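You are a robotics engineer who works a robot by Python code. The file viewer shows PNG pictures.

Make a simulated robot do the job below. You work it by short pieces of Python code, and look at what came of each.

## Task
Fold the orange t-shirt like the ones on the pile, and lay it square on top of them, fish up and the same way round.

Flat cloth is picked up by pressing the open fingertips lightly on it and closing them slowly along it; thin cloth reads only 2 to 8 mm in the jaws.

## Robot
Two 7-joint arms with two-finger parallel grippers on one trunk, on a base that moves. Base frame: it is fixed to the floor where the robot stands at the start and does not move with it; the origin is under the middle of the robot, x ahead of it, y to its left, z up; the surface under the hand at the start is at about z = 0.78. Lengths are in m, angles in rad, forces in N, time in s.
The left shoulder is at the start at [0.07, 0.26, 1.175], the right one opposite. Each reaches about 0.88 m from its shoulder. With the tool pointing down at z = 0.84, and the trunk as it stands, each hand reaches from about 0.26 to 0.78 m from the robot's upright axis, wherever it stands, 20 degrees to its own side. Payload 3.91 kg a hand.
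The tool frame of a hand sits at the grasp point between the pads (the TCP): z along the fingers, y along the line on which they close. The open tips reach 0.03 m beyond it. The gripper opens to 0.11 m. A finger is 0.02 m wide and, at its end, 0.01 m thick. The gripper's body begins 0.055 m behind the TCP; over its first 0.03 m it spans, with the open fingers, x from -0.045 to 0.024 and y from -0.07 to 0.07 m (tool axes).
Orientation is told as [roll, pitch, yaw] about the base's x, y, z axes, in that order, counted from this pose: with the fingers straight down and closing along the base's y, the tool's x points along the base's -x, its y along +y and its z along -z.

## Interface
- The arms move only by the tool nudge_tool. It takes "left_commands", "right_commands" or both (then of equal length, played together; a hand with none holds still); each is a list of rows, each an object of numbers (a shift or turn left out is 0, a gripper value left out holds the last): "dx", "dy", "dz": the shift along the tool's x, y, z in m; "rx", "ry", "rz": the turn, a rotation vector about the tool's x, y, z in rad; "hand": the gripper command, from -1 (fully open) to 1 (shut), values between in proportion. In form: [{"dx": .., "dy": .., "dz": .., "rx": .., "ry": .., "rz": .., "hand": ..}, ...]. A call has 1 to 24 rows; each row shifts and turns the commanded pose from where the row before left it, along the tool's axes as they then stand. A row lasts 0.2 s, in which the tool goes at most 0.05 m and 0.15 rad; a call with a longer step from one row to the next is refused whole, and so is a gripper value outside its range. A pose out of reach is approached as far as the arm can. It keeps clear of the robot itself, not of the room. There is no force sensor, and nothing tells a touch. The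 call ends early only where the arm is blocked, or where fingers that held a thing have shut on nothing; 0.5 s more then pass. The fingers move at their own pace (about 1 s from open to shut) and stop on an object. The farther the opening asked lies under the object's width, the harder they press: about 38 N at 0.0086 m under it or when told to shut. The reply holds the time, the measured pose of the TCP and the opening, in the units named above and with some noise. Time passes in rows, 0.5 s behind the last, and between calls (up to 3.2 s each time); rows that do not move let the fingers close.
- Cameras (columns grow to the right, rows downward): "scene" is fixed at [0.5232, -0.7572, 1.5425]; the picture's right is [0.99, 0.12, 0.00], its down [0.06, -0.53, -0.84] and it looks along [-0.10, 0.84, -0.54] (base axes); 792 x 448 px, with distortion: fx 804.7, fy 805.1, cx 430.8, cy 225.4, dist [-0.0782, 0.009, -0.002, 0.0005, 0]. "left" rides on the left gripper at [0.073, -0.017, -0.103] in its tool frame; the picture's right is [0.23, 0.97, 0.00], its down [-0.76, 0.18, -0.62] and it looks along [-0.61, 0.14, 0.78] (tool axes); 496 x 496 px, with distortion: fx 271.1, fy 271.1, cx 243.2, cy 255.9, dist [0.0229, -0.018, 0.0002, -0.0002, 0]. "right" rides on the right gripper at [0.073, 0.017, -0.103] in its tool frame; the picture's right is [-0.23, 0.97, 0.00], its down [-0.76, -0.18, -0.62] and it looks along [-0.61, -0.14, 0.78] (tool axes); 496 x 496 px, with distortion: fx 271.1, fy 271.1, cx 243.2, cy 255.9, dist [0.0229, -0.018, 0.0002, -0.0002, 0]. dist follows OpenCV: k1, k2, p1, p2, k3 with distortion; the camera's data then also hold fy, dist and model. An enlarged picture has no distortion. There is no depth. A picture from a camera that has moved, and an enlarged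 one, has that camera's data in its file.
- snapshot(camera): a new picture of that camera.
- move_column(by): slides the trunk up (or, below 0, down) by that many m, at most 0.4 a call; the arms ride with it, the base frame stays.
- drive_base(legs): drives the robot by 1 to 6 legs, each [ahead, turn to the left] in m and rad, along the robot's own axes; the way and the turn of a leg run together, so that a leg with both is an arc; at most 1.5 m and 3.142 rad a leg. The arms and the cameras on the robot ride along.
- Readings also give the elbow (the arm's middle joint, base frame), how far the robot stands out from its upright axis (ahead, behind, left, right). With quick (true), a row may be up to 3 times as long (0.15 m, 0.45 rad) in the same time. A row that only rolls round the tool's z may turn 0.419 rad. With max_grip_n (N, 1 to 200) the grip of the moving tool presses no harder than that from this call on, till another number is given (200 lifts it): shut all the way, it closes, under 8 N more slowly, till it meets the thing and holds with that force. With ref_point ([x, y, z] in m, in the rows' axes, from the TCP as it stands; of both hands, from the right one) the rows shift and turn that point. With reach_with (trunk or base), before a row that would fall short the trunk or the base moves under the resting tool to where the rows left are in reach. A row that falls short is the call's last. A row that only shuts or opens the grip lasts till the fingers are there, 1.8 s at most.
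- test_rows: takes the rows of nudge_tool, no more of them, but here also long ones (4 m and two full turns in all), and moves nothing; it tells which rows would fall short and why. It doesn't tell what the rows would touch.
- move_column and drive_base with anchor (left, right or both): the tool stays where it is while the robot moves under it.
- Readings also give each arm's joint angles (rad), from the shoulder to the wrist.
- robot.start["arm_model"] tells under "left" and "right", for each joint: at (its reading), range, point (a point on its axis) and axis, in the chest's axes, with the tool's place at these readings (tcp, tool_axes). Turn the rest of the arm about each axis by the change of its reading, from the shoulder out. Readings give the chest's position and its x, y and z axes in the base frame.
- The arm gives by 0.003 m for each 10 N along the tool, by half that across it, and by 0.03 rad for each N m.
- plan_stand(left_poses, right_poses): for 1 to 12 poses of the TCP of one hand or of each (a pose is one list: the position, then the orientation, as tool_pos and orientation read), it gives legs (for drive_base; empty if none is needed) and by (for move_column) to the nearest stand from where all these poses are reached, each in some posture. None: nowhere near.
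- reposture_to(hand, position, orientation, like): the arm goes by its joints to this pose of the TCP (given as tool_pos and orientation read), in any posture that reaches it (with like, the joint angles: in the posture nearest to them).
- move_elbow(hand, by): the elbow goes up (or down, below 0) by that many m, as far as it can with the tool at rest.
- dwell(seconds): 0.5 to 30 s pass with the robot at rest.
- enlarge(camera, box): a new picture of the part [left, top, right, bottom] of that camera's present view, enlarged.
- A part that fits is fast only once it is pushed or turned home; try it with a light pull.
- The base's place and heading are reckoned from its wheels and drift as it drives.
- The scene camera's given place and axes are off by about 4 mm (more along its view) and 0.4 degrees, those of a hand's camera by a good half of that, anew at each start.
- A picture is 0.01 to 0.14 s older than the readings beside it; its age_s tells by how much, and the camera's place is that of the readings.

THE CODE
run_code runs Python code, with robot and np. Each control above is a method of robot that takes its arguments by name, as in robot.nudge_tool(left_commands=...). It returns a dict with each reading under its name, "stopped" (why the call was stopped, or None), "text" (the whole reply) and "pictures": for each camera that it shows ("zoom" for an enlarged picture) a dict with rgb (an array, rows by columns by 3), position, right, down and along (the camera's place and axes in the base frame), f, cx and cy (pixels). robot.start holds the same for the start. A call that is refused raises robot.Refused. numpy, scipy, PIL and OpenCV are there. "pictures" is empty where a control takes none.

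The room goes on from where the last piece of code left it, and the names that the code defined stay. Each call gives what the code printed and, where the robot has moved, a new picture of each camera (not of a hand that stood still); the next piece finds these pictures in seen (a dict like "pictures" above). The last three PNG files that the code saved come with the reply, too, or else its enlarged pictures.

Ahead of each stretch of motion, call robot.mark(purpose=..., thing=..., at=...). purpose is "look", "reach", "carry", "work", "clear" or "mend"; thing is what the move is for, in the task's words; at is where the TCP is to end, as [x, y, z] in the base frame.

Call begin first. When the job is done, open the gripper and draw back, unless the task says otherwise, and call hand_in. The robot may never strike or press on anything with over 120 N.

Request:
begin()

```text
The code runs in /workdir/runs/start0.
clock: 0.0
left_tool_pos: [0.5228, 0.3767, 0.992]
left_orientation: [0.0, 0.0, 0.0]
left_finger_gap: 0.1102
left_joint angles: [2.115, 0.771, -2.197, 1.758, -1.276, 0.332, 2.485]
left_elbow: [0.327, 0.506, 1.309]
right_tool_pos: [0.3137, -0.0444, 1.122]
right_orientation: [-0.002, 0.0, 0.0]
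right_finger_gap: 0.1102
right_joint angles: [2.251, 0.154, -1.466, 2.26, -1.244, 0.634, -2.461]
right_elbow: [0.362, -0.287, 1.416]
trunk travel left (down, up): [-0.685, 0.255]
robot x, y, heading: [-0.0024, 0.0027, -0.004]
stands out: [0.58, 0.28, 0.59, 0.36]
chest position: [0.0002, 0.0002, 1.1753]
chest axes: [[1.0, 0.0001, -0.0002], [-0.0001, 1.0, -0.0002], [0.0002, 0.0002, 1.0]]
at 0 s; pictures: scene, right, left
```

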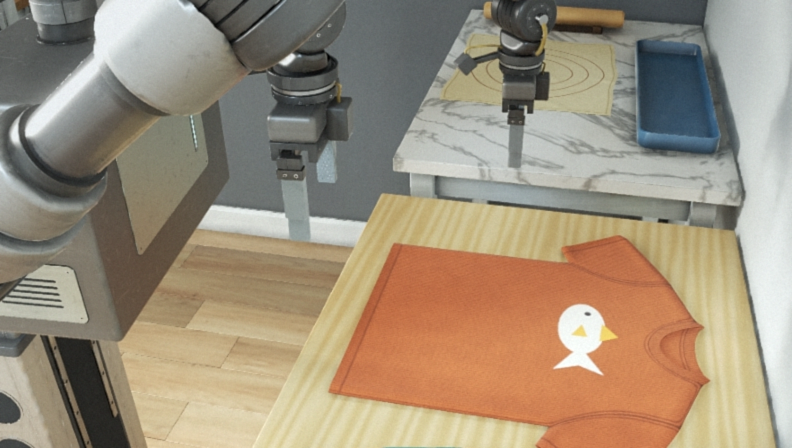

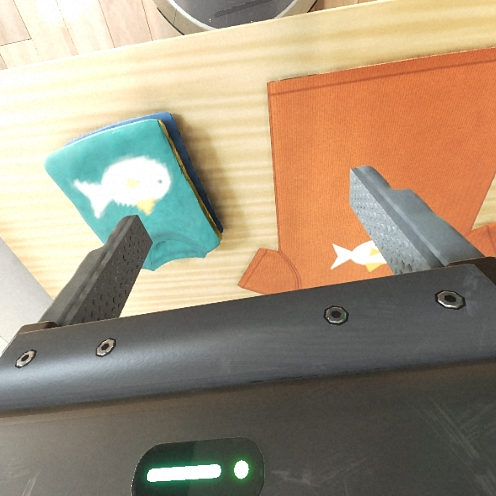

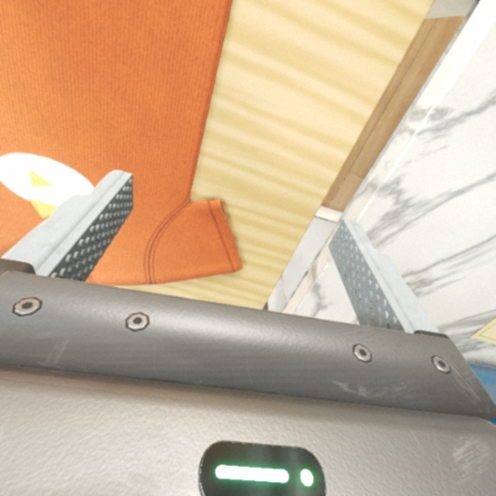

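```python
import json
for k,v in robot.start.items():
    if k=='pictures':
        for c,p in v.items():
            print(c,{kk:(vv if kk!='rgb' else vv.shape) for kk,vv in p.items()})
    else: print(k,v)
r=robot.enlarge(camera='right',box=[30,90,260,320])
print({kk:(vv if kk!='rgb' else vv.shape) for kk,vv in r['pictures']['zoom'].items()})
```

```text
stopped None
text clock: 0.0
left_tool_pos: [0.5228, 0.3767, 0.992]
left_orientation: [0.0, 0.0, 0.0]
left_finger_gap: 0.1102
left_joint angles: [2.115, 0.771, -2.197, 1.758, -1.276, 0.332, 2.485]
left_elbow: [0.327, 0.506, 1.309]
right_tool_pos: [0.3137, -0.0444, 1.122]
right_orientation: [-0.002, 0.0, 0.0]
right_finger_gap: 0.1102
right_joint angles: [2.251, 0.154, -1.466, 2.26, -1.244, 0.634, -2.461]
right_elbow: [0.362, -0.287, 1.416]
trunk travel left (down, up): [-0.685, 0.255]
robot x, y, heading: [-0.0024, 0.0027, -0.004]
stands out: [0.58, 0.28, 0.59, 0.36]
chest position: [0.0002, 0.0002, 1.1753]
chest axes: [[1.0, 0.0001, -0.0002], [-0.0001, 1.0, -0.0002], [0.0002, 0.0002, 1.0]]
clock 0.0
left_tool_pos [0.5228, 0.3767, 0.992]
left_orientation [0.0, 0.0, 0.0]
left_finger_gap 0.1102
left_joint angles [2.115, 0.771, -2.197, 1.758, -1.276, 0.332, 2.485]
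left_elbow [0.327, 0.506, 1.309]
right_tool_pos [0.3137, -0.0444, 1.122]
right_orientation [-0.002, 0.0, 0.0]
right_finger_gap 0.1102
right_joint angles [2.251, 0.154, -1.466, 2.26, -1.244, 0.634, -2.461]
right_elbow [0.362, -0.287, 1.416]
trunk travel left (down, up) [-0.685, 0.255]
robot x, y, heading [-0.0024, 0.0027, -0.004]
stands out [0.58, 0.28, 0.59, 0.36]
chest position [0.0002, 0.0002, 1.1753]
chest axes [[1.0, 0.0001, -0.0002], [-0.0001, 1.0, -0.0002], [0.0002, 0.0002, 1.0]]
scene {'position': array([ 0.5232, -0.7572,  1.5425]), 'right': array([0.9932, 0.1167, 0.    ]), 'down': array([ 0.0625, -0.532 , -0.8444]), 'along': array([-0.0985,  0.8387, -0.5357]), 'f': 804.7, 'cx': 430.8, 'cy': 225.4, 'fy': 805.1, 'dist': array([-0.0782,  0.009 , -0.002 ,  0.0005,  0.    ]), 'model': 'radial', 'age_s': 0.042, 'rgb': (448, 792, 3)}
right {'position': array([ 0.2413, -0.0269,  1.2243]), 'right': array([2.266e-01, 9.740e-01, 4.000e-04]), 'down': array([ 0.7609, -0.1774,  0.6242]), 'along': array([ 0.6081, -0.1411, -0.7813]), 'f': 271.1, 'cx': 243.2, 'cy': 255.9, 'fy': 271.1, 'dist': array([ 0.0229, -0.018 ,  0.0002, -0.0002,  0.    ]), 'model': 'radial', 'age_s': 0.025, 'rgb': (496, 496, 3)}
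left {'position': array([0.4506, 0.3601, 1.0951]), 'right': array([-2.284e-01,  9.736e-01,  4.000e-04]), 'down': array([0.7611, 0.1784, 0.6235]), 'along': array([ 0.607 ,  0.1427, -0.7818]), 'f': 271.1, 'cx': 243.2, 'cy': 255.9, 'fy': 271.1, 'dist': array([ 0.0229, -0.018 ,  0.0002, -0.0002,  0.    ]), 'model': 'radial', 'age_s': 0.036, 'rgb': (496, 496, 3)}
arm_model {'left': {'at': [2.11447, 0.77161, -2.19685, 1.75807, -1.27566, 0.33161, 2.48622], 'range': [[-1.15192, 2.96706], [-0.40143, 2.56563], [-2.56563, 2.56563], [0.03491, 2.51327], [-1.46608, 1.46608], [-2.00713, 2.00713], [-3.00197, 3.00197]], 'point': [[0.0698, 0.1876, 0.0001], [0.0698, 0.26, 0.0001], [0.1394, 0.3391, 0.0422], [0.3263, 0.5058, 0.134], [0.5024, 0.3611, 0.0804], [0.5224, 0.3765, 0.0071], [0.5225, 0.3765, -0.0479]], 'axis': [[0.0, -1.0, -0.0002], [-0.5175, -0.0001, 0.8557], [-0.6134, -0.6972, -0.371], [0.0697, 0.4202, -0.9047], [-0.7491, -0.5769, -0.3256], [-0.61, 0.7924, -0.0004], [-0.0002, 0.0003, 1.0]], 'slides': [False, False, False, False, False, False, False], 'tcp': [0.5225, 0.3764, -0.1829], 'tool_axes': [[-1.0, -0.0006, -0.0002], [-0.0006, 1.0, -0.0003], [0.0002, -0.0003, -1.0]]}, 'right': {'at': [2.25217, 0.15324, -1.46625, 2.25985, -1.24442, 0.63443, -2.46161], 'range': [[-1.15192, 2.96706], [-0.40143, 2.56563], [-2.56563, 2.56563], [0.03491, 2.51327], [-1.46608, 1.46608], [-2.00713, 2.00713], [-3.00197, 3.00197]], 'point': [[0.0698, -0.188, 0.0001], [0.0698, -0.2603, 0.0], [0.1569, -0.2777, 0.0707], [0.3618, -0.2876, 0.2411], [0.2774, -0.0733, 0.1993], [0.3131, -0.0445, 0.1369], [0.3132, -0.0445, 0.0819]], 'axis': [[0.0, -1.0, -0.0002], [0.63, 0.0001, -0.7766], [0.7675, -0.1527, 0.6226], [-0.6389, -0.1032, 0.7623], [0.6256, 0.507, 0.593], [-0.6289, 0.7775, -0.0012], [0.001, -0.0008, -1.0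]], 'slides': [False, False, False, False, False, False, False], 'tcp': [0.3133, -0.0446, -0.0531], 'tool_axes': [[-1.0, -0.0002, -0.001], [-0.0002, 1.0, -0.0008], [0.001, -0.0008, -1.0]]}}
{'position': array([ 0.2413, -0.0269,  1.2243]), 'right': array([2.266e-01, 9.740e-01, 4.000e-04]), 'down': array([ 0.7609, -0.1774,  0.6242]), 'along': array([ 0.6081, -0.1411, -0.7813]), 'f': 586.9, 'cx': 459.2, 'cy': 357.4, 'age_s': 0.025, 'rgb': (496, 496, 3)}
at 0 s; pictures: 002_zoom.png
```

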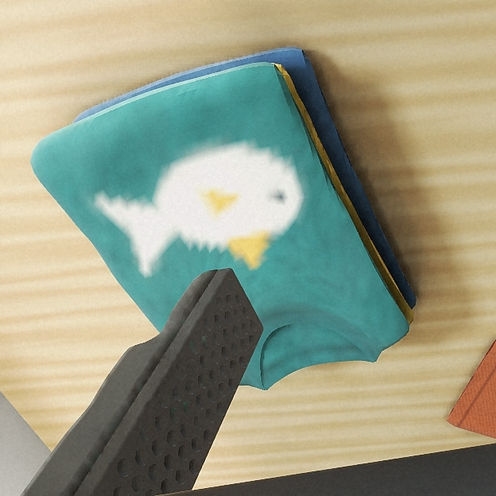

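```python
import cv2
from PIL import Image, ImageDraw
def proj(p,P):
    P=np.asarray(P,float); d=P-p['position']
    X=d@p['right'];Y=d@p['down'];Z=d@p['along']
    x=X/Z;y=Y/Z
    if 'dist' in p:
        k1,k2,p1,p2,k3=p['dist']; r2=x*x+y*y
        rad=1+k1*r2+k2*r2*r2+k3*r2**3
        xd=x*rad+2*p1*x*y+p2*(r2+2*x*x); yd=y*rad+p1*(r2+2*y*y)+2*p2*x*y
        xd=np.where((r2>2.2)|(Z<=0),1e3,xd)
        x,y=xd,yd
    return np.stack([p['f']*x+p['cx'],p.get('fy',p['f'])*y+p['cy']],-1)
def ray(p,uv):
    K=np.array([[p['f'],0,p['cx']],[0,p.get('fy',p['f']),p['cy']],[0,0,1.]])
    n=cv2.undistortPoints(np.array(uv,float).reshape(-1,1,2),K,np.array(p.get('dist',np.zeros(5)),float)).reshape(-1,2)
    d=n[:,:1]*p['right']+n[:,1:]*p['down']+p['along']
    return d/np.linalg.norm(d,axis=1,keepdims=True)
def onz(p,uv,z):
    d=ray(p,uv); t=(z-p['position'][2])/d[:,2]
    return p['position']+t[:,None]*d
def tri(*obs):
    A=np.zeros((3,3));b=np.zeros(3)
    for p,uv in obs:
        d=ray(p,[uv])[0];M=np.eye(3)-np.outer(d,d);A+=M;b+=M@p['position']
    X=np.linalg.solve(A,b)
    return X,[float(np.linalg.norm(proj(p,X)-uv)) for p,uv in obs]
def ortho(p,z,xr=(0.2,1.0),yr=(-0.6,0.65),res=0.00125,grid=True,name=None):
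    # picture: up = +x, left = +y
    xs=np.arange(xr[1],xr[0],-res); ys=np.arange(yr[1],yr[0],-res)
    X,Y=np.meshgrid(xs,ys,indexing='ij')
    uv=proj(p,np.stack([X,Y,np.full_like(X,z)],-1)).astype(np.float32)
    im=cv2.remap(p['rgb'],uv[...,0],uv[...,1],cv2.INTER_CUBIC)
    if grid:
        I=Image.fromarray(im);D=ImageDraw.Draw(I,'RGBA')
        st=0.05
        for x in np.arange(np.ceil(xr[0]/st)*st,xr[1],st):
            v=(xr[1]-x)/res; D.line([(0,v),(im.shape[1],v)],fill=(0,0,255,50)); D.text((2,v-10),'%.2f'%x,fill=(0,0,255,255))
        for y in np.arange(np.ceil(yr[0]/st)*st,yr[1],st):
            u=(yr[1]-y)/res; D.line([(u,0),(u,im.shape[0])],fill=(0,0,255,50)); D.text((u+2,2),'%.2f'%y,fill=(0,0,255,255))
        im=np.array(I)
    if name: Image.fromarray(im).save(name)
    return im
S0=robot.start['pictures']
for c in S0: ortho(S0[c],0.78,name=f'o_{c}.png')
```

```text
at 0 s; pictures: o_scene.png, o_right.png, o_left.png
```

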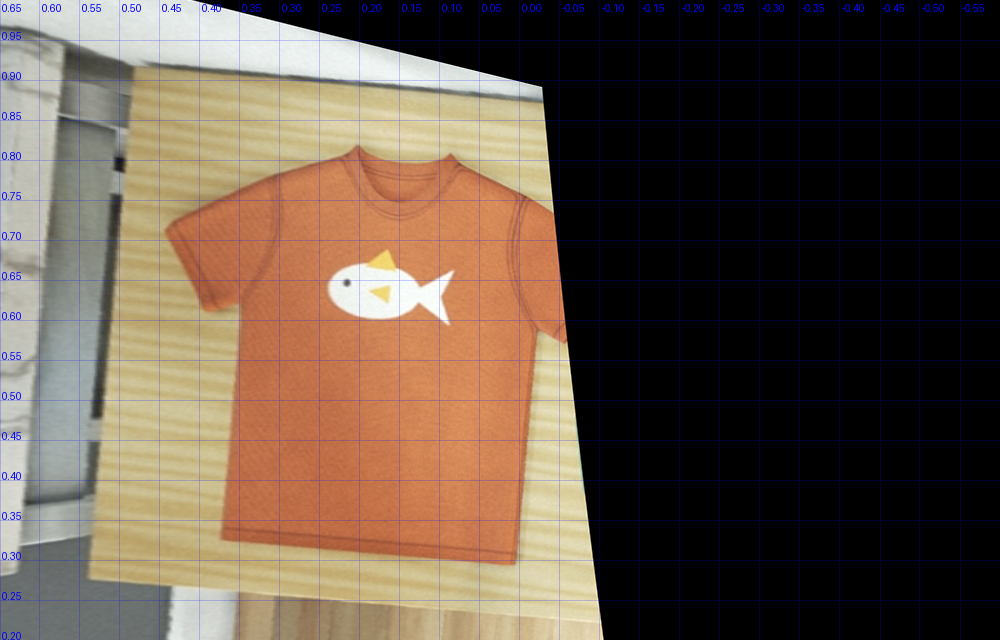

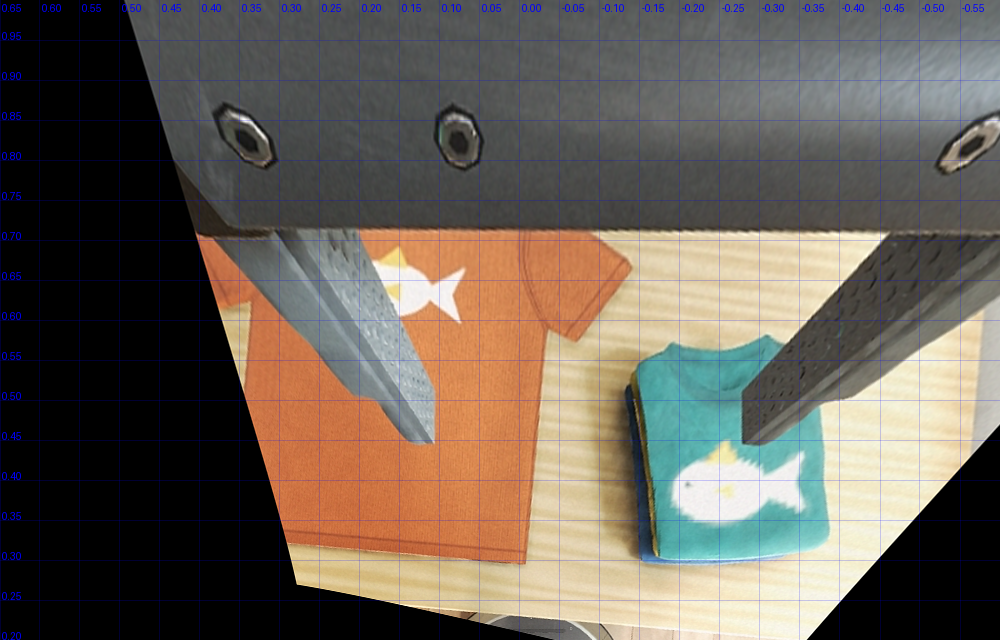

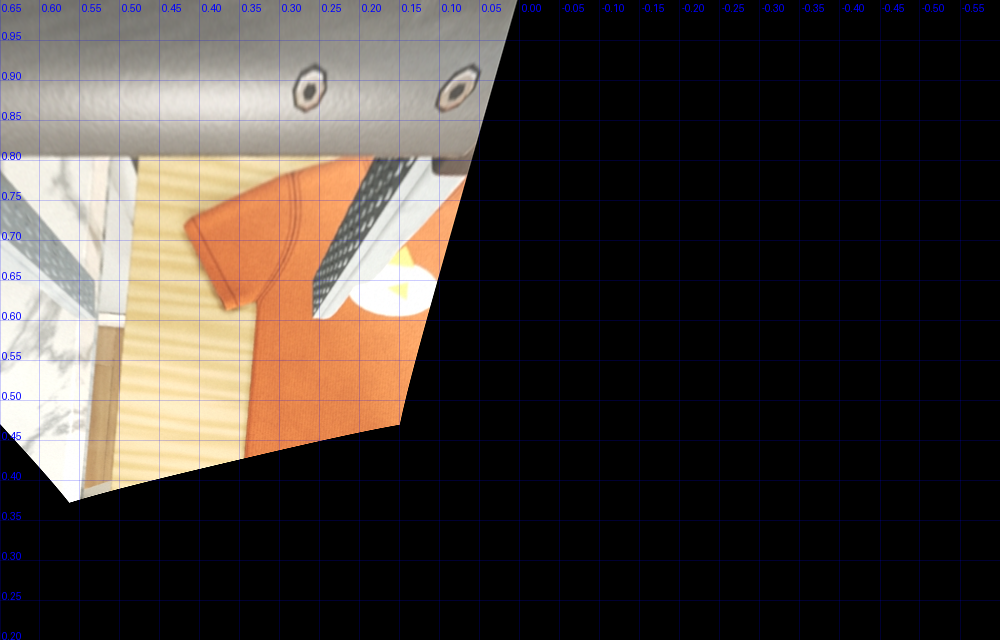

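```python
Z={}
def zoom(c,box,name):
    r=robot.enlarge(camera=c,box=box); p=r['pictures']['zoom']; Z[name]=p
    Image.fromarray(p['rgb']).save(name+'.png'); return p
zoom('scene',[520,220,740,448],'s_top')
zoom('right',[220,60,440,300],'r_shirt')
zoom('left',[0,120,260,310],'l_shirt')
for k in Z: print(k,Z[k]['rgb'].shape)
```

```text
s_top (447, 792, 3)
r_shirt (496, 496, 3)
l_shirt (496, 496, 3)
at 0 s; pictures: s_top.png, r_shirt.png, l_shirt.png
```

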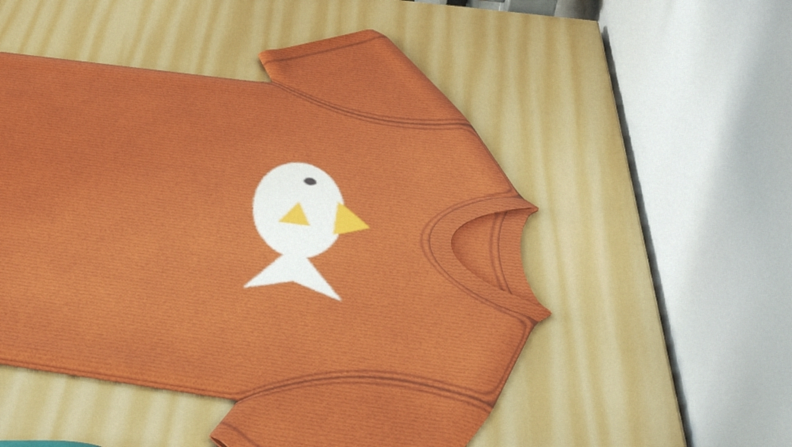

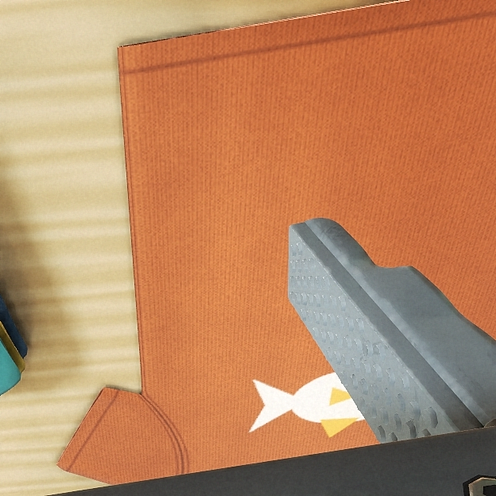

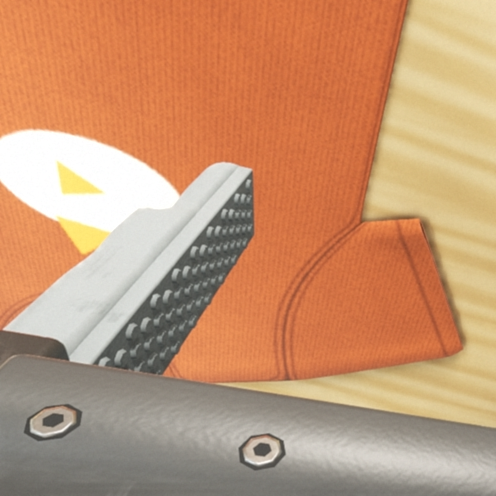

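```python
s,rr,l=Z['s_top'],Z['r_shirt'],Z['l_shirt']
print('tail lower',tri((s,(243,288)),(rr,(252,379))))
print('tail upper',tri((s,(342,301)),(rr,(248,432))))
print('fin tip',tri((s,(369,228)),(rr,(330,437))))
print('small fin a',tri((s,(278,222)),(rr,(333,388)),(l,(57,161))))
print('small fin b',tri((s,(309,225)),(rr,(328,405)),(l,(62,193))))
print('small fin c',tri((s,(299,202)),(l,(104,193))))
print('L armpit',tri((s,(272,82)),(l,(361,222))))
print('L cuff low',tri((s,(260,54)),(l,(420,219))))
print('L cuff up',tri((s,(378,30)),(l,(463,349))))
print('R armpit',tri((s,(237,401)),(rr,(141,394))))
print('R hem',tri((S0['scene'],(329,392)),(rr,(119,47))))
zoom('scene',[320,180,500,448],'s_hem')
zoom('right',[130,90,250,280],'r_pile')
zoom('scene',[360,400,500,448],'s_pile')
```

```text
tail lower (array([0.59172511, 0.07385447, 0.78952401]), [3.3346899841856974, 2.563020501359393])
tail upper (array([0.66023026, 0.06812284, 0.78951694]), [3.796718570286998, 2.6981894541068634])
fin tip (array([0.68589749, 0.15071247, 0.78932151]), [2.4928657971269237, 1.9204765866027567])
small fin a (array([0.61946847, 0.14957295, 0.78996697]), [1.7316454351613937, 1.9021023202372886, 1.0277423096545968])
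small fin b (array([0.6414516 , 0.14715096, 0.78980577]), [3.5573399186105763, 3.0490438758698337, 0.6580425341714312])
small fin c (array([0.63547366, 0.17410375, 0.79173762]), [1.1380546611045328, 1.5056355178998746])
L armpit (array([0.61932683, 0.33167162, 0.79138364]), [1.21349804233939, 1.6865923453478018])
L cuff low (array([0.60873949, 0.3686477 , 0.79359664]), [2.6280292206769658, 3.6759192565028895])
L cuff up (array([0.71344799, 0.42174774, 0.79066549]), [3.5190386722442577, 3.9796096223771222])
R armpit (array([ 0.58664988, -0.03258304,  0.78816664]), [3.6080755102385744, 2.4747892439394614])
R hem (array([ 0.29682759, -0.00410747,  0.78970949]), [1.906981241878223, 4.3336075680556005])
at 0 s; pictures: s_hem.png, r_pile.png, s_pile.png
```

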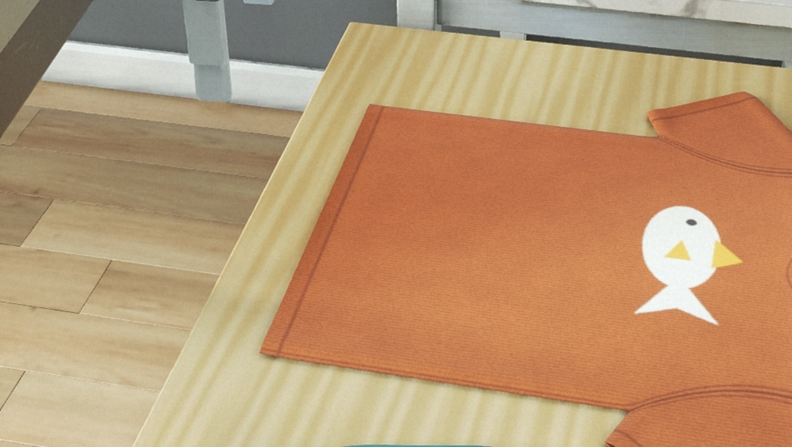

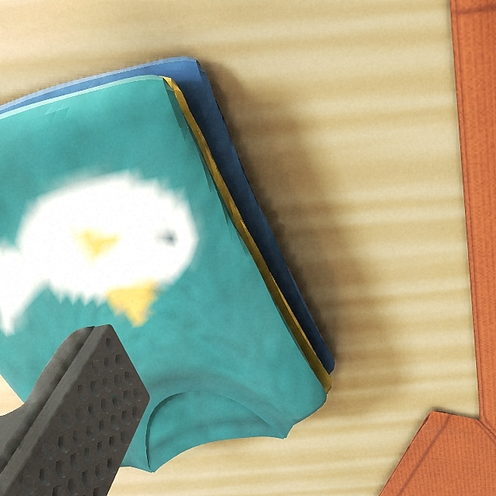

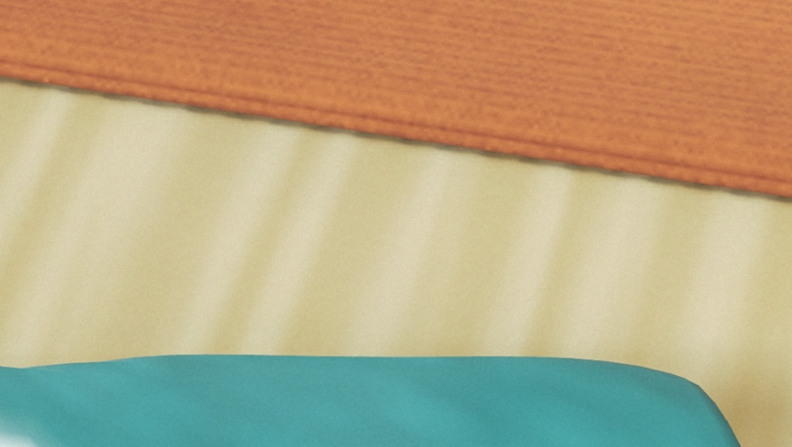

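```python
a=ortho(S0['scene'],0.79,xr=(0.2,0.95),yr=(-0.2,0.55),res=0.0008,name='o_scene.png')
zoom('right',[30,90,240,300],'r_pile')
a=ortho(Z['r_pile'],0.83,xr=(0.2,0.65),yr=(-0.45,-0.05),res=0.0005,name='o_pile.png')
zoom('right',[150,100,233,183],'r_pile2')
```

```text
at 0 s; pictures: r_pile.png, o_pile.png, r_pile2.png
```

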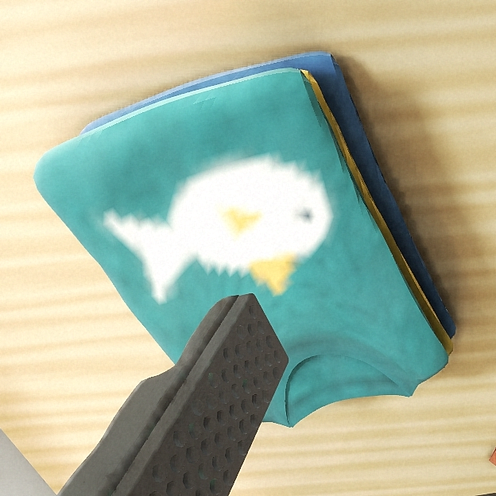

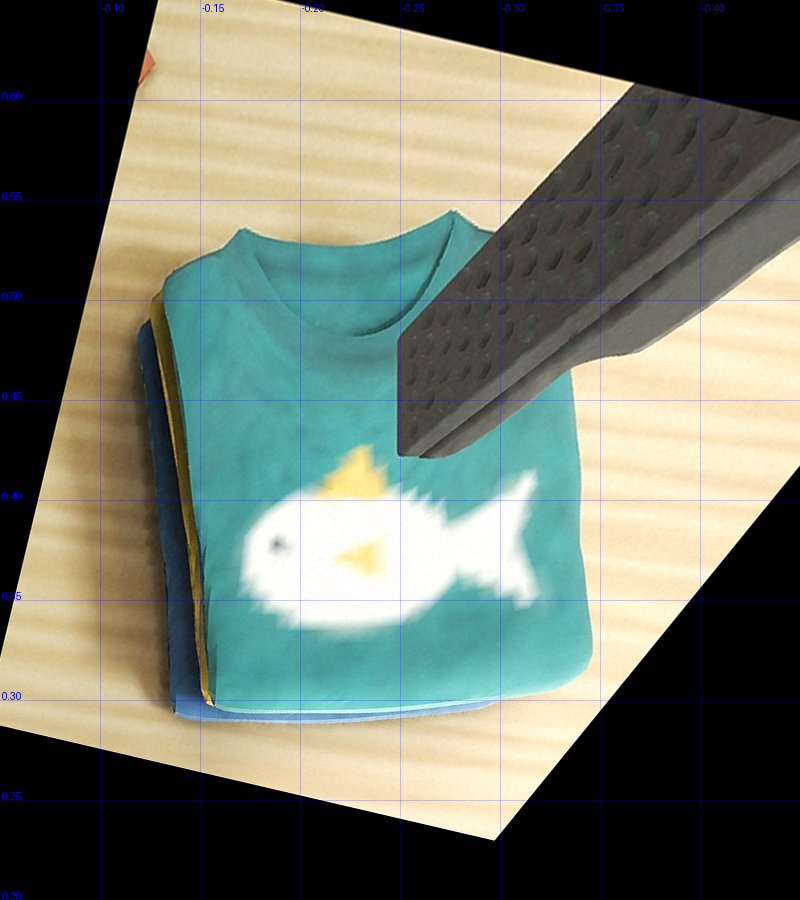

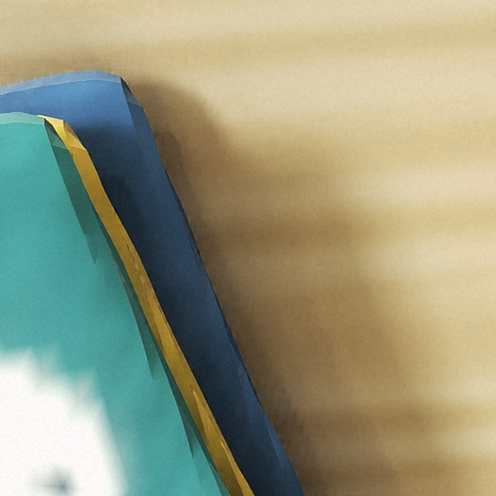

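```python
sp=Z['s_pile']; rp=Z['r_pile']
edge_s=[(10,367),(100,361),(200,354),(400,356),(550,357),(620,364),(690,380),(715,405),(738,445)]
for z in (0.81,0.82,0.83,0.84,0.85):
    P=onz(sp,edge_s,z); uv=proj(rp,P)
    print(z,np.round(P[:,:2],3).tolist())
I=Image.fromarray(rp['rgb']).resize((992,992));D=ImageDraw.Draw(I)
for z,c in zip((0.81,0.82,0.83,0.84,0.85),('red','orange','white','magenta','black')):
    uv=proj(rp,onz(sp,edge_s,z))*2
    D.line([tuple(x) for x in uv],fill=c,width=1)
I.save('pile_edge.png')
a=ortho(S0['scene'],0.79,xr=(0.2,0.95),yr=(-0.2,0.55),res=0.0008,name='o_scene.png')
zoom('scene',[340,410,480,448],'s_pile3')
```

```text
0.81 [[0.365, -0.113], [0.383, -0.109], [0.404, -0.104], [0.446, -0.1], [0.477, -0.097], [0.492, -0.097], [0.507, -0.099], [0.513, -0.106], [0.518, -0.116]]
0.82 [[0.367, -0.121], [0.385, -0.118], [0.406, -0.113], [0.447, -0.109], [0.478, -0.106], [0.493, -0.106], [0.507, -0.108], [0.513, -0.114], [0.518, -0.124]]
0.83 [[0.369, -0.13], [0.387, -0.127], [0.407, -0.122], [0.448, -0.118], [0.479, -0.115], [0.493, -0.115], [0.507, -0.117], [0.513, -0.123], [0.518, -0.133]]
0.84 [[0.371, -0.139], [0.389, -0.135], [0.409, -0.131], [0.449, -0.127], [0.479, -0.124], [0.493, -0.124], [0.508, -0.126], [0.513, -0.132], [0.518, -0.142]]
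0.85 [[0.374, -0.148], [0.391, -0.144], [0.411, -0.14], [0.45, -0.136], [0.48, -0.133], [0.494, -0.133], [0.508, -0.135], [0.513, -0.141], [0.518, -0.151]]
at 0 s; pictures: pile_edge.png, o_scene.png, s_pile3.png
```

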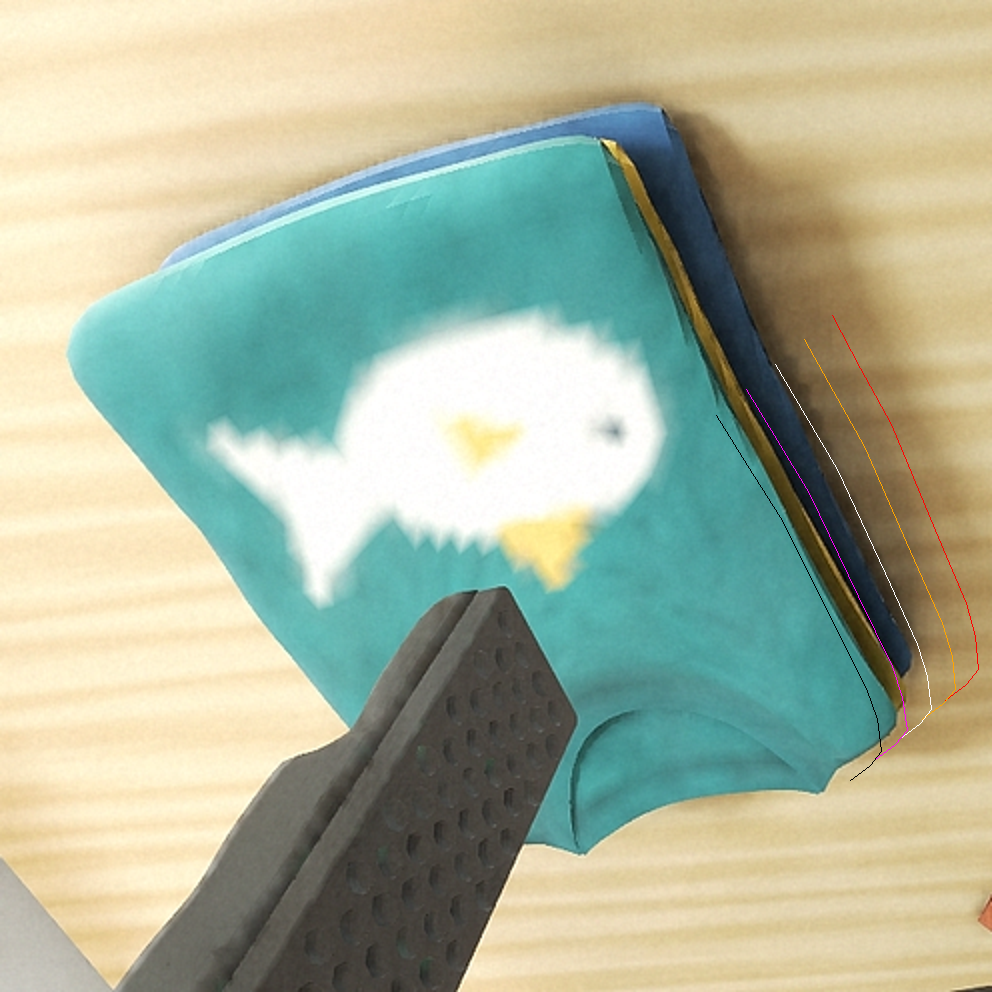

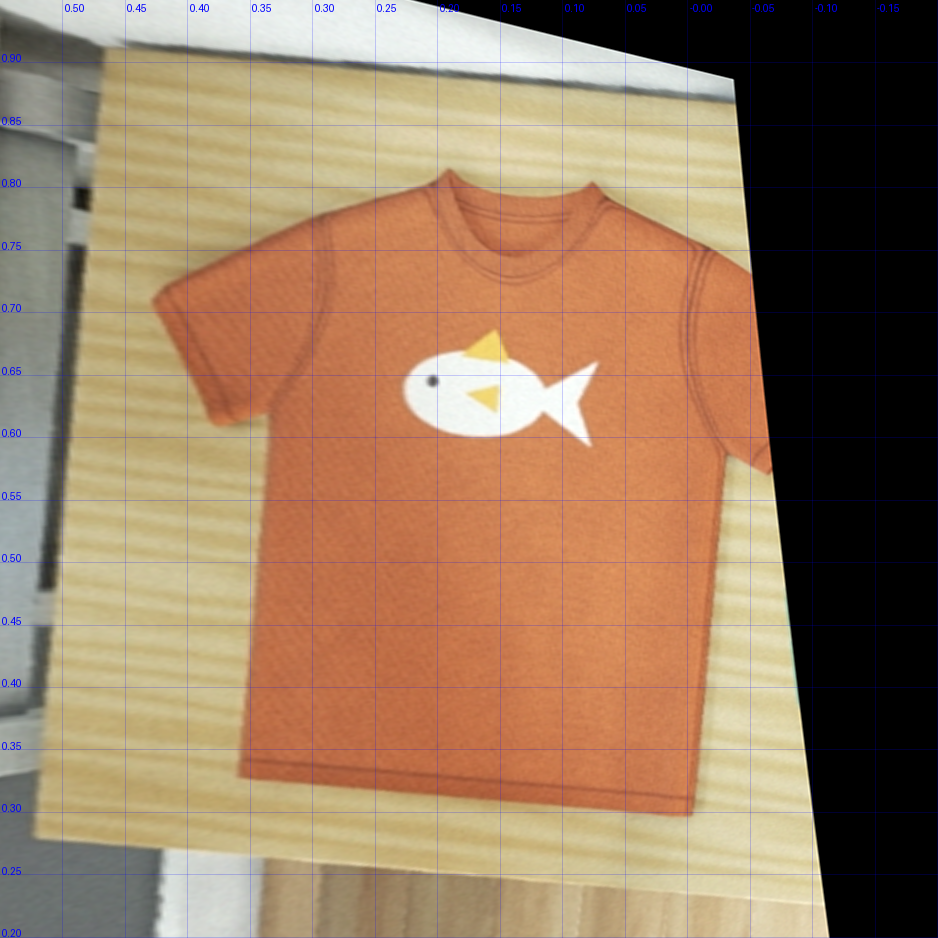

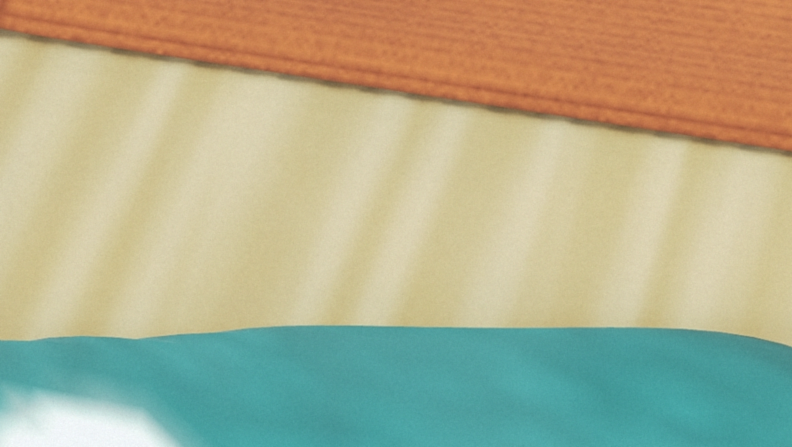

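```python
from scipy.spatial.transform import Rotation as Rot, Slerp
from scipy.optimize import least_squares
R0=np.diag([-1.,1,-1])
def RM(rpy): return Rot.from_euler('xyz',rpy).as_matrix()@R0
def RPY(R): return Rot.from_matrix(R@R0).as_euler('xyz')
AM=robot.start['arm_model']
def fk(h,q,full=False):
    m=AM[h];R=np.eye(3);t=np.zeros(3);pts=[]
    for i in range(7):
        a=np.array(m['axis'][i]);a=a/np.linalg.norm(a);p=np.array(m['point'][i])
        pts.append(R@p+t)
        Ri=Rot.from_rotvec(a*(q[i]-m['at'][i])).as_matrix()
        t=R@(p-Ri@p)+t;R=R@Ri
    P=R@np.array(m['tcp'])+t;RR=R@np.array(m['tool_axes']).T
    return (P,RR,np.array(pts)) if full else (P,RR)
def ik(h,P,R,q0,chest=(0,0,1.1753),hd=0.0):
    C=Rot.from_euler('z',hd).as_matrix()
    Pc=C.T@(np.array(P)-np.array(chest));Rc=C.T@R
    rg=np.array(AM[h]['range'])
    q0=np.clip(q0,rg[:,0]+.031,rg[:,1]-.031)
    def f(q):
        p,r=fk(h,q); return np.r_[(p-Pc),0.2*Rot.from_matrix(r@Rc.T).as_rotvec(),0.001*(q-q0)]
    s=least_squares(f,q0,bounds=(rg[:,0]+.03,rg[:,1]-.03))
    return s.x,float(np.linalg.norm(f(s.x)[:6]))
QL=np.array(AM['left']['at']);QR=np.array(AM['right']['at'])
# shirt frame
hl=onz(Z['s_hem'],[(369,104),(261,352)],0.789);print(hl)
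print('head',[ (z,np.round(onz(Z['s_pile3'],[(70,397)],z)[0],3)) for z in (0.84,0.85,0.86)])
print('head r',[ (z,np.round(onz(Z['r_pile'],[(332,210)],z)[0],3)) for z in (0.84,0.85,0.86)])
YAW=np.radians(-5.1);O=np.array([0.311,0.176])
eu=np.array([np.cos(YAW),np.sin(YAW)]);ev=np.array([-np.sin(YAW),np.cos(YAW)])
def SP(u,v,z): return np.r_[O+u*eu+v*ev,z]
for chest,hd in (((0,0,1.1753),0),((0,0,1.08),0),((0.05,0,1.1753),0),((0.05,0,1.1),0),((0.04,0,1.15),-0.25)):
    print(chest,hd)
    for nm,h,u,v,z,roll in (('Lsh','left',.455,.095,.815,0),('Lsh up','left',.455,-.07,1.0,-.3),('Lsh end','left',.455,.10,.82,-.6),('Rsh','left',.455,-.095,.815,0),('Rsh up','left',.455,.07,1.0,.3),('Rsh end','left',.455,-.1,.82,.6),
        ('Lhem','right',.02,.095,.815,0),('Lhem up','right',.02,-.07,1.0,-.3),('Lhem end','right',.02,.1,.82,-.6),('Rhem','right',.02,-.095,.815,0),('Rhem up','right',.02,.07,1.0,.3),('Rhem end','right',.02,-.1,.82,.6)):
        q,e=ik(h,SP(u,v,z),RM([roll,0,YAW]),QL if h=='left' else QR,chest,hd)
        print('  ',nm,np.round(SP(u,v,z),3),round(e,4),np.round(q,2))
```

```text
[[ 0.32852367  0.36044753  0.789     ]
 [ 0.29857586 -0.00148299  0.789     ]]
head [(0.84, array([ 0.364, -0.155,  0.84 ])), (0.85, array([ 0.366, -0.164,  0.85 ])), (0.86, array([ 0.368, -0.172,  0.86 ]))]
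head r [(0.84, array([ 0.375, -0.167,  0.84 ])), (0.85, array([ 0.371, -0.164,  0.85 ])), (0.86, array([ 0.368, -0.16 ,  0.86 ]))]
(0, 0, 1.1753) 0
   Lsh [0.773 0.23  0.815] 0.0427 [ 1.48 -0.02 -2.54  0.32 -0.81  0.77  2.28]
   Lsh up [0.758 0.066 1.   ] 0.0255 [ 1.76 -0.15 -2.54  0.4  -0.64  1.16  2.68]
   Lsh end [0.773 0.235 0.82 ] 0.0392 [ 1.36  0.15 -2.53  0.18 -0.    1.22  2.82]
   Rsh [0.756 0.041 0.815] 0.0541 [ 1.48 -0.28 -2.54  0.33 -0.78  0.73  2.55]
   Rsh up [0.77  0.205 1.   ] 0.0488 [ 1.78 -0.15 -2.54  0.42 -1.25  0.67  2.1 ]
   Rsh end [0.755 0.036 0.82 ] 0.0639 [ 1.2  -0.37 -0.71  0.21 -0.02 -1.44  0.46]
   Lhem [0.339 0.269 0.815] 0.0807 [ 1.22 -0.37 -1.57  1.38 -1.3  -0.36 -2.97]
   Lhem up [0.325 0.104 1.   ] 0.0267 [ 1.99 -0.37 -1.64  1.72 -1.44  0.5  -2.55]
   Lhem end [0.34  0.274 0.82 ] 0.1775 [ 1.32 -0.37 -1.61  1.36 -1.44 -0.12 -2.87]
   Rhem [0.322 0.08  0.815] 0.0 [ 1.65 -0.35 -2.02  1.83 -1.09 -0.04 -2.47]
   Rhem up [0.337 0.244 1.   ] 0.0208 [ 1.87 -0.37 -1.6   1.62 -1.07  0.1  -2.55]
   Rhem end [0.322 0.075 0.82 ] 0.0 [ 1.35  0.12 -1.88  2.13 -0.77 -0.6  -2.91]
(0, 0, 1.08) 0
   Lsh [0.773 0.23  0.815] 0.037 [ 1.64 -0.02 -2.54  0.39 -0.95  0.85  2.22]
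   Lsh up [0.758 0.066 1.   ] 0.033 [ 1.92 -0.13 -2.54  0.45 -0.65  1.25  2.72]
   Lsh end [0.773 0.235 0.82 ] 0.0248 [ 1.49  0.16 -2.54  0.18 -0.04  1.38  2.86]
   Rsh [0.756 0.041 0.815] 0.0464 [ 1.65 -0.28 -2.54  0.4  -0.88  0.84  2.54]
   Rsh up [0.77  0.205 1.   ] 0.0591 [ 1.93 -0.15 -2.54  0.46 -1.32  0.72  2.04]
   Rsh end [0.755 0.036 0.82 ] 0.094 [ 1.7  -0.37 -2.54  0.57 -1.16  0.44  2.44]
   Lhem [0.339 0.269 0.815] 0.0825 [ 1.55 -0.37 -1.59  1.5  -1.23 -0.04 -2.76]
   Lhem up [0.325 0.104 1.   ] 0.0178 [ 2.35 -0.37 -1.69  1.66 -1.28  0.82 -2.61]
   Lhem end [0.34  0.274 0.82 ] 0.1762 [ 1.65 -0.37 -1.63  1.48 -1.35  0.21 -2.7 ]
   Rhem [0.322 0.08  0.815] 0.0 [ 1.86 -0.3  -1.84  1.94 -1.15  0.13 -2.39]
   Rhem up [0.337 0.244 1.   ] 0.0111 [ 2.23 -0.37 -1.65  1.57 -0.9   0.42 -2.44]
   Rhem end [0.322 0.075 0.82 ] 0.0 [ 1.56  0.09 -1.72  2.28 -0.96 -0.46 -2.58]
(0.05, 0, 1.1753) 0
   Lsh [0.773 0.23  0.815] 0.0118 [ 1.49 -0.03 -2.54  0.37 -0.94  0.8   2.23]
   Lsh up [0.758 0.066 1.   ] 0.0 [ 1.85 -0.11 -2.5   0.64 -0.69  1.1   2.69]
   Lsh end [0.773 0.235 0.82 ] 0.0043 [ 1.35  0.17 -2.52  0.19 -0.01  1.33  2.8 ]
   Rsh [0.756 0.041 0.815] 0.0242 [ 1.49 -0.3  -2.54  0.38 -0.89  0.77  2.53]
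   Rsh up [0.77  0.205 1.   ] 0.0201 [ 1.8  -0.17 -2.54  0.46 -1.38  0.71  2.06]
   Rsh end [0.755 0.036 0.82 ] 0.0333 [ 1.16 -0.37 -0.72  0.29 -0.07 -1.6   0.54]
   Lhem [0.339 0.269 0.815] 0.0864 [ 1.14 -0.37 -1.55  1.48 -1.34 -0.42 -2.91]
   Lhem up [0.325 0.104 1.   ] 0.0339 [ 2.04 -0.37 -1.62  1.87 -1.31  0.52 -2.35]
   Lhem end [0.34  0.274 0.82 ] 0.1809 [ 1.28 -0.37 -1.61  1.45 -1.44 -0.1  -2.76]
   Rhem [0.322 0.08  0.815] 0.0 [ 1.52 -0.37 -1.9   1.93 -1.29 -0.15 -2.34]
   Rhem up [0.337 0.244 1.   ] 0.0317 [ 1.9  -0.37 -1.59  1.77 -1.02  0.06 -2.41]
   Rhem end [0.322 0.075 0.82 ] 0.0 [ 1.3   0.05 -1.88  2.24 -0.88 -0.75 -2.74]
(0.05, 0, 1.1) 0
   Lsh [0.773 0.23  0.815] 0.0073 [ 1.63 -0.03 -2.54  0.44 -1.05  0.87  2.17]
   Lsh up [0.758 0.066 1.   ] 0.0023 [ 1.95 -0.15 -2.54  0.56 -0.78  1.26  2.64]
   Lsh end [0.773 0.235 0.82 ] 0.0001 [ 1.58  0.23 -2.45  0.47 -0.38  1.26  2.54]
   Rsh [0.756 0.041 0.815] 0.0181 [ 1.64 -0.31 -2.54  0.44 -0.98  0.86  2.51]
   Rsh up [0.77  0.205 1.   ] 0.0284 [ 1.93 -0.16 -2.54  0.51 -1.44  0.75  2.01]
   Rsh end [0.755 0.036 0.82 ] 0.072 [ 1.61 -0.37 -2.2   0.5  -1.42  0.11  2.3 ]
   Lhem [0.339 0.269 0.815] 0.0904 [ 1.45 -0.37 -1.58  1.6  -1.25 -0.13 -2.69]
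   Lhem up [0.325 0.104 1.   ] 0.0211 [ 2.38 -0.37 -1.66  1.82 -1.11  0.79 -2.36]
   Lhem end [0.34  0.274 0.82 ] 0.1807 [ 1.56 -0.37 -1.62  1.55 -1.35  0.18 -2.61]
   Rhem [0.322 0.08  0.815] 0.0 [ 1.79 -0.37 -1.81  2.04 -1.2   0.04 -2.23]
   Rhem up [0.337 0.244 1.   ] 0.0202 [ 2.23 -0.37 -1.61  1.73 -0.85  0.31 -2.29]
   Rhem end [0.322 0.075 0.82 ] 0.0 [ 1.51 -0.02 -1.76  2.38 -1.04 -0.63 -2.41]
(0.04, 0, 1.15) -0.25
   Lsh [0.773 0.23  0.815] 0.0 [ 1.69  0.45 -2.38  0.92 -0.98  0.52  2.33]
   Lsh up [0.758 0.066 1.   ] 0.0 [ 1.95  0.35 -2.17  1.01 -1.09  0.74  2.51]
   Lsh end [0.773 0.235 0.82 ] 0.0 [ 1.57  0.67 -2.21  0.81 -0.67  0.94  2.25]
   Rsh [0.756 0.041 0.815] 0.0 [ 1.65  0.08 -2.38  0.78 -0.99  0.6   2.58]
   Rsh up [0.77  0.205 1.   ] 0.0 [ 1.98  0.2  -2.53  0.87 -1.39  0.63  2.21]
   Rsh end [0.755 0.036 0.82 ] 0.0342 [ 1.49 -0.25 -2.54  0.37 -1.44  0.4   2.35]
   Lhem [0.339 0.269 0.815] 0.14 [ 1.16 -0.37 -1.61  1.63 -1.15 -0.4  -2.97]
   Lhem up [0.325 0.104 1.   ] 0.0759 [ 2.23 -0.37 -1.62  1.87 -1.04  0.55 -2.49]
   Lhem end [0.34  0.274 0.82 ] 0.2355 [ 1.21 -0.37 -1.57  1.58 -1.35 -0.24 -2.95]
   Rhem [0.322 0.08  0.815] 0.0311 [ 1.39 -0.37 -1.69  1.82 -1.44 -0.18 -2.7 ]
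   Rhem up [0.337 0.244 1.   ] 0.0811 [ 1.95 -0.37 -1.59  1.79 -0.78  0.12 -2.57]
   Rhem end [0.322 0.075 0.82 ] 0.0 [ 1.42 -0.13 -1.88  2.09 -0.79 -0.5  -2.88]
at 0 s; pictures: none, as the robot has not moved
```

```python
zoom('scene',[0,150,400,448],'s_robot')
zoom('right',[130,0,330,100],'r_base')
sc=S0['scene']
d1=ray(sc,[(118,340)])[0];d2=ray(sc,[(229,177)])[0]
for y in (-0.2,-0.17,-0.15,-0.12,-0.1):
    t=(y-sc['position'][1])/d1[1]; t2=(-y-sc['position'][1])/d2[1]
    print(y,np.round(sc['position']+t*d1,3),np.round(sc['position']+t2*d2,3))
for uv in ((118,342),(146,448),(40,335),(85,448)):
    d=ray(sc,[uv])[0]
    print(uv,[np.round(sc['position']+(y-sc['position'][1])/d[1]*d,3) for y in (-0.08,0,0.08)])
def pose(u,v,z,roll=0,pitch=0): return list(SP(u,v,z))+[roll,pitch,YAW]
far=[pose(.455,.095,.815),pose(.455,-.07,1.0,-.2),pose(.455,.10,.82,-.5),pose(.455,-.095,.815),pose(.455,.07,1.0,.2),pose(.455,-.1,.82,.5)]
near=[pose(.02,.095,.815),pose(.02,-.07,1.0,-.2),pose(.02,.10,.82,-.5),pose(.02,-.095,.815),pose(.02,.07,1.0,.2),pose(.02,-.1,.82,.5)]
for nm,sl in (('both',slice(0,6)),('leftfold',slice(0,3)),('rightfold',slice(3,6))):
    for a,(Lp,Rp) in (('L far',(far,near)),('R far',(near,far))):
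        try:
            r=robot.plan_stand(left_poses=[list(map(float,p)) for p in Lp[sl]],right_poses=[list(map(float,p)) for p in Rp[sl]])
            print(nm,a,r['text'] if r else None)
        except Exception as e: print(nm,a,e)
```

```text
-0.2 [ 0.148 -0.2    1.03 ] [0.122 0.2   0.991]
-0.17 [ 0.128 -0.17   1.003] [0.135 0.17  1.008]
-0.15 [ 0.115 -0.15   0.984] [0.143 0.15  1.02 ]
-0.12 [ 0.095 -0.12   0.957] [0.155 0.12  1.037]
-0.1 [ 0.081 -0.1    0.938] [0.164 0.1   1.049]
(118, 342) [array([ 0.067, -0.08 ,  0.917]), array([0.013, 0.   , 0.843]), array([-0.041,  0.08 ,  0.769])]
(146, 448) [array([ 0.064, -0.08 ,  0.732]), array([0.009, 0.   , 0.637]), array([-0.045,  0.08 ,  0.541])]
(40, 335) [array([-0.035, -0.08 ,  0.916]), array([-0.101,  0.   ,  0.842]), array([-0.167,  0.08 ,  0.768])]
(85, 448) [array([-0.027, -0.08 ,  0.718]), array([-0.092,  0.   ,  0.621]), array([-0.157,  0.08 ,  0.523])]
both L far legs: None
by: None
both R far legs: None
by: None
leftfold L far legs: None
by: None
leftfold R far legs: None
by: None
rightfold L far legs: None
by: None
rightfold R far legs: None
by: None
at 0 s; pictures: scene, s_robot.png, r_base.png
```

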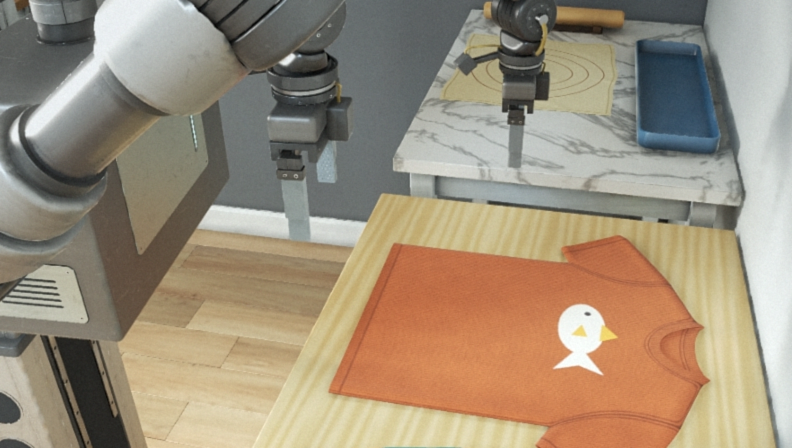

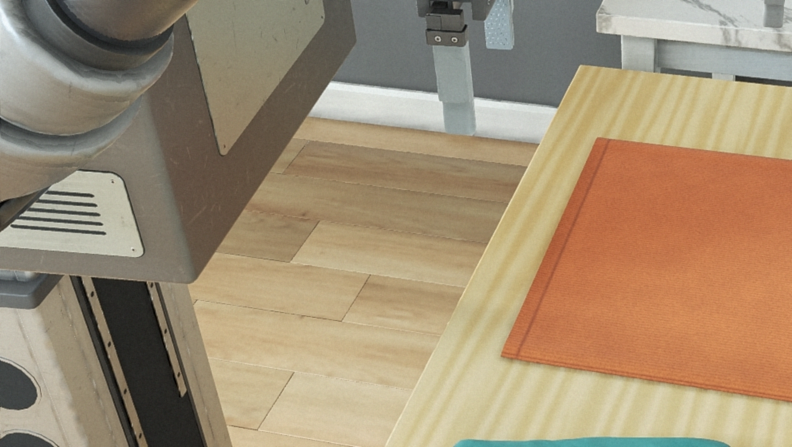

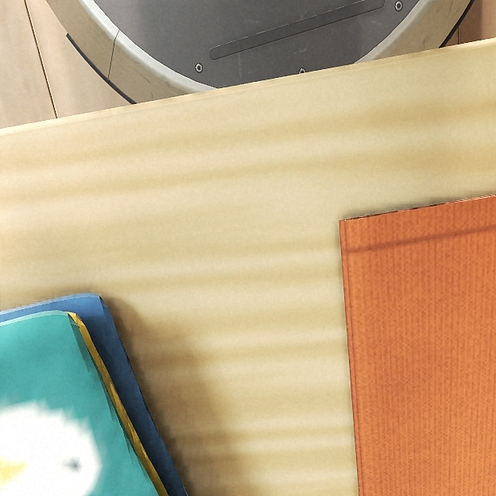

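```python
import itertools,time
def skew(a): return np.array([[0,-a[2],a[1]],[a[2],0,-a[0]],[-a[1],a[0],0]])
def fkv(h,Q):
    m=AM[h];n=len(Q);R=np.tile(np.eye(3),(n,1,1));t=np.zeros((n,3));A=[];Pp=[]
    for i in range(7):
        a=np.array(m['axis'][i]);a=a/np.linalg.norm(a);p=np.array(m['point'][i]);K=skew(a)
        A.append(R@a);Pp.append(R@p+t)
        th=(Q[:,i]-m['at'][i])[:,None,None]
        Ri=np.eye(3)+np.sin(th)*K+(1-np.cos(th))*(K@K)
        t=np.einsum('nij,nj->ni',R,p-Ri@p)+t;R=R@Ri
    return R@np.array(m['tcp'])+t,R@np.array(m['tool_axes']).T,np.stack(A,1),np.stack(Pp,1)
def ikv(h,P,R,Q0,it=60,mg=0.06):
    rg=np.array(AM[h]['range']);lo=rg[:,0]+mg;hi=rg[:,1]-mg;lo[3]=0.35
    Q=np.clip(np.broadcast_to(Q0,(len(P),7)).copy(),lo,hi)
    for k in range(it):
        p,r,A,Pp=fkv(h,Q)
        e=np.c_[P-p,0.25*Rot.from_matrix(R@r.transpose(0,2,1)).as_rotvec()]
        J=np.concatenate([np.cross(A,p[:,None]-Pp),0.25*A],2).transpose(0,2,1)
        g=np.einsum('nij,ni->nj',J,e)
        act=((Q<=lo+1e-6)&(g<0))|((Q>=hi-1e-6)&(g>0))
        J=J*(~act)[:,None,:]
        lam=1e-4+0.02*np.linalg.norm(e,axis=1)[:,None,None]
        dq=np.einsum('nij,ni->nj',J,np.linalg.solve(J@J.transpose(0,2,1)+lam*np.eye(6),e[...,None])[...,0])
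        Q=np.clip(Q+np.clip(dq,-.3,.3),lo,hi)
    return Q,np.linalg.norm(e,axis=1)
def RT(roll,pitch,yaw):  # pitch about the closing axis, then roll about the fold line
    return Rot.from_euler('yxz',[pitch,roll,yaw]).as_matrix()@R0
def seq(u,s,pitch,tilt=0.45,dv=0.0):
    return [(SP(u,s*.095+dv,.813),RT(0,pitch,YAW)),(SP(u,-s*.055+dv,.98),RT(-s*.0,pitch,YAW)),(SP(u,s*.09+dv,.82),RT(-s*tilt,pitch,YAW))]
stands=np.array(list(itertools.product((0,0.04,0.08),(0,0.08,0.16),np.arange(-0.45,0.91,0.15),(1.1,1.175,1.25))))
pitches=(0,-0.2,-0.4,-0.6,0.2,0.4)
t0=time.time();res={}
Cs=Rot.from_euler('z',stands[:,2:3]).as_matrix();ch=np.c_[stands[:,:2],stands[:,3]]
for h in ('left','right'):
  for nm,u in (('hem',.03),('sh',.45)):
    for s in (1,-1):
      best=np.full(len(stands),np.nan)
      for pt in sorted(pitches,key=abs):
        if nm=='sh' and pt>0: continue
        if nm=='hem' and pt<-0.5: continue
        Q=QL if h=='left' else QR;ok=np.ones(len(stands),bool)
        for P,R in seq(u,s,pt):
            Q,e=ikv(h,np.einsum('nji,nj->ni',Cs,P-ch),Cs.transpose(0,2,1)@R,Q,it=40); ok&=e<0.002
        best=np.where(np.isnan(best)&ok,pt,best)
      res[h,nm,s]=best
print(time.time()-t0)
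for s in (1,-1):
  for far_,near_ in (('left','right'),('right','left')):
    a=res[far_,'sh',s];b=res[near_,'hem',s];idx=np.where(~np.isnan(a+b))[0]
    idx=idx[np.argsort(np.abs(a[idx])+np.abs(b[idx])+stands[idx,1]*2)]
    print('side',s,'far',far_,len(idx))
    for i in idx[:14]: print('   ',np.round(stands[i],3),a[i],b[i])
```

```text
7.6169373989105225
side 1 far left 0
side 1 far right 0
side -1 far left 6
    [ 0.04  0.16 -0.15  1.1 ] -0.6 0.0
    [ 0.04  0.08 -0.    1.1 ] -0.6 0.2
    [ 0.08   0.08  -0.     1.175] -0.4 0.4
    [ 0.08  0.16 -0.15  1.1 ] -0.6 0.2
    [ 0.08  0.08 -0.    1.1 ] -0.6 0.4
    [ 0.04   0.08  -0.     1.175] -0.6 0.4
side -1 far right 0
at 0 s; pictures: none, as the robot has not moved
```

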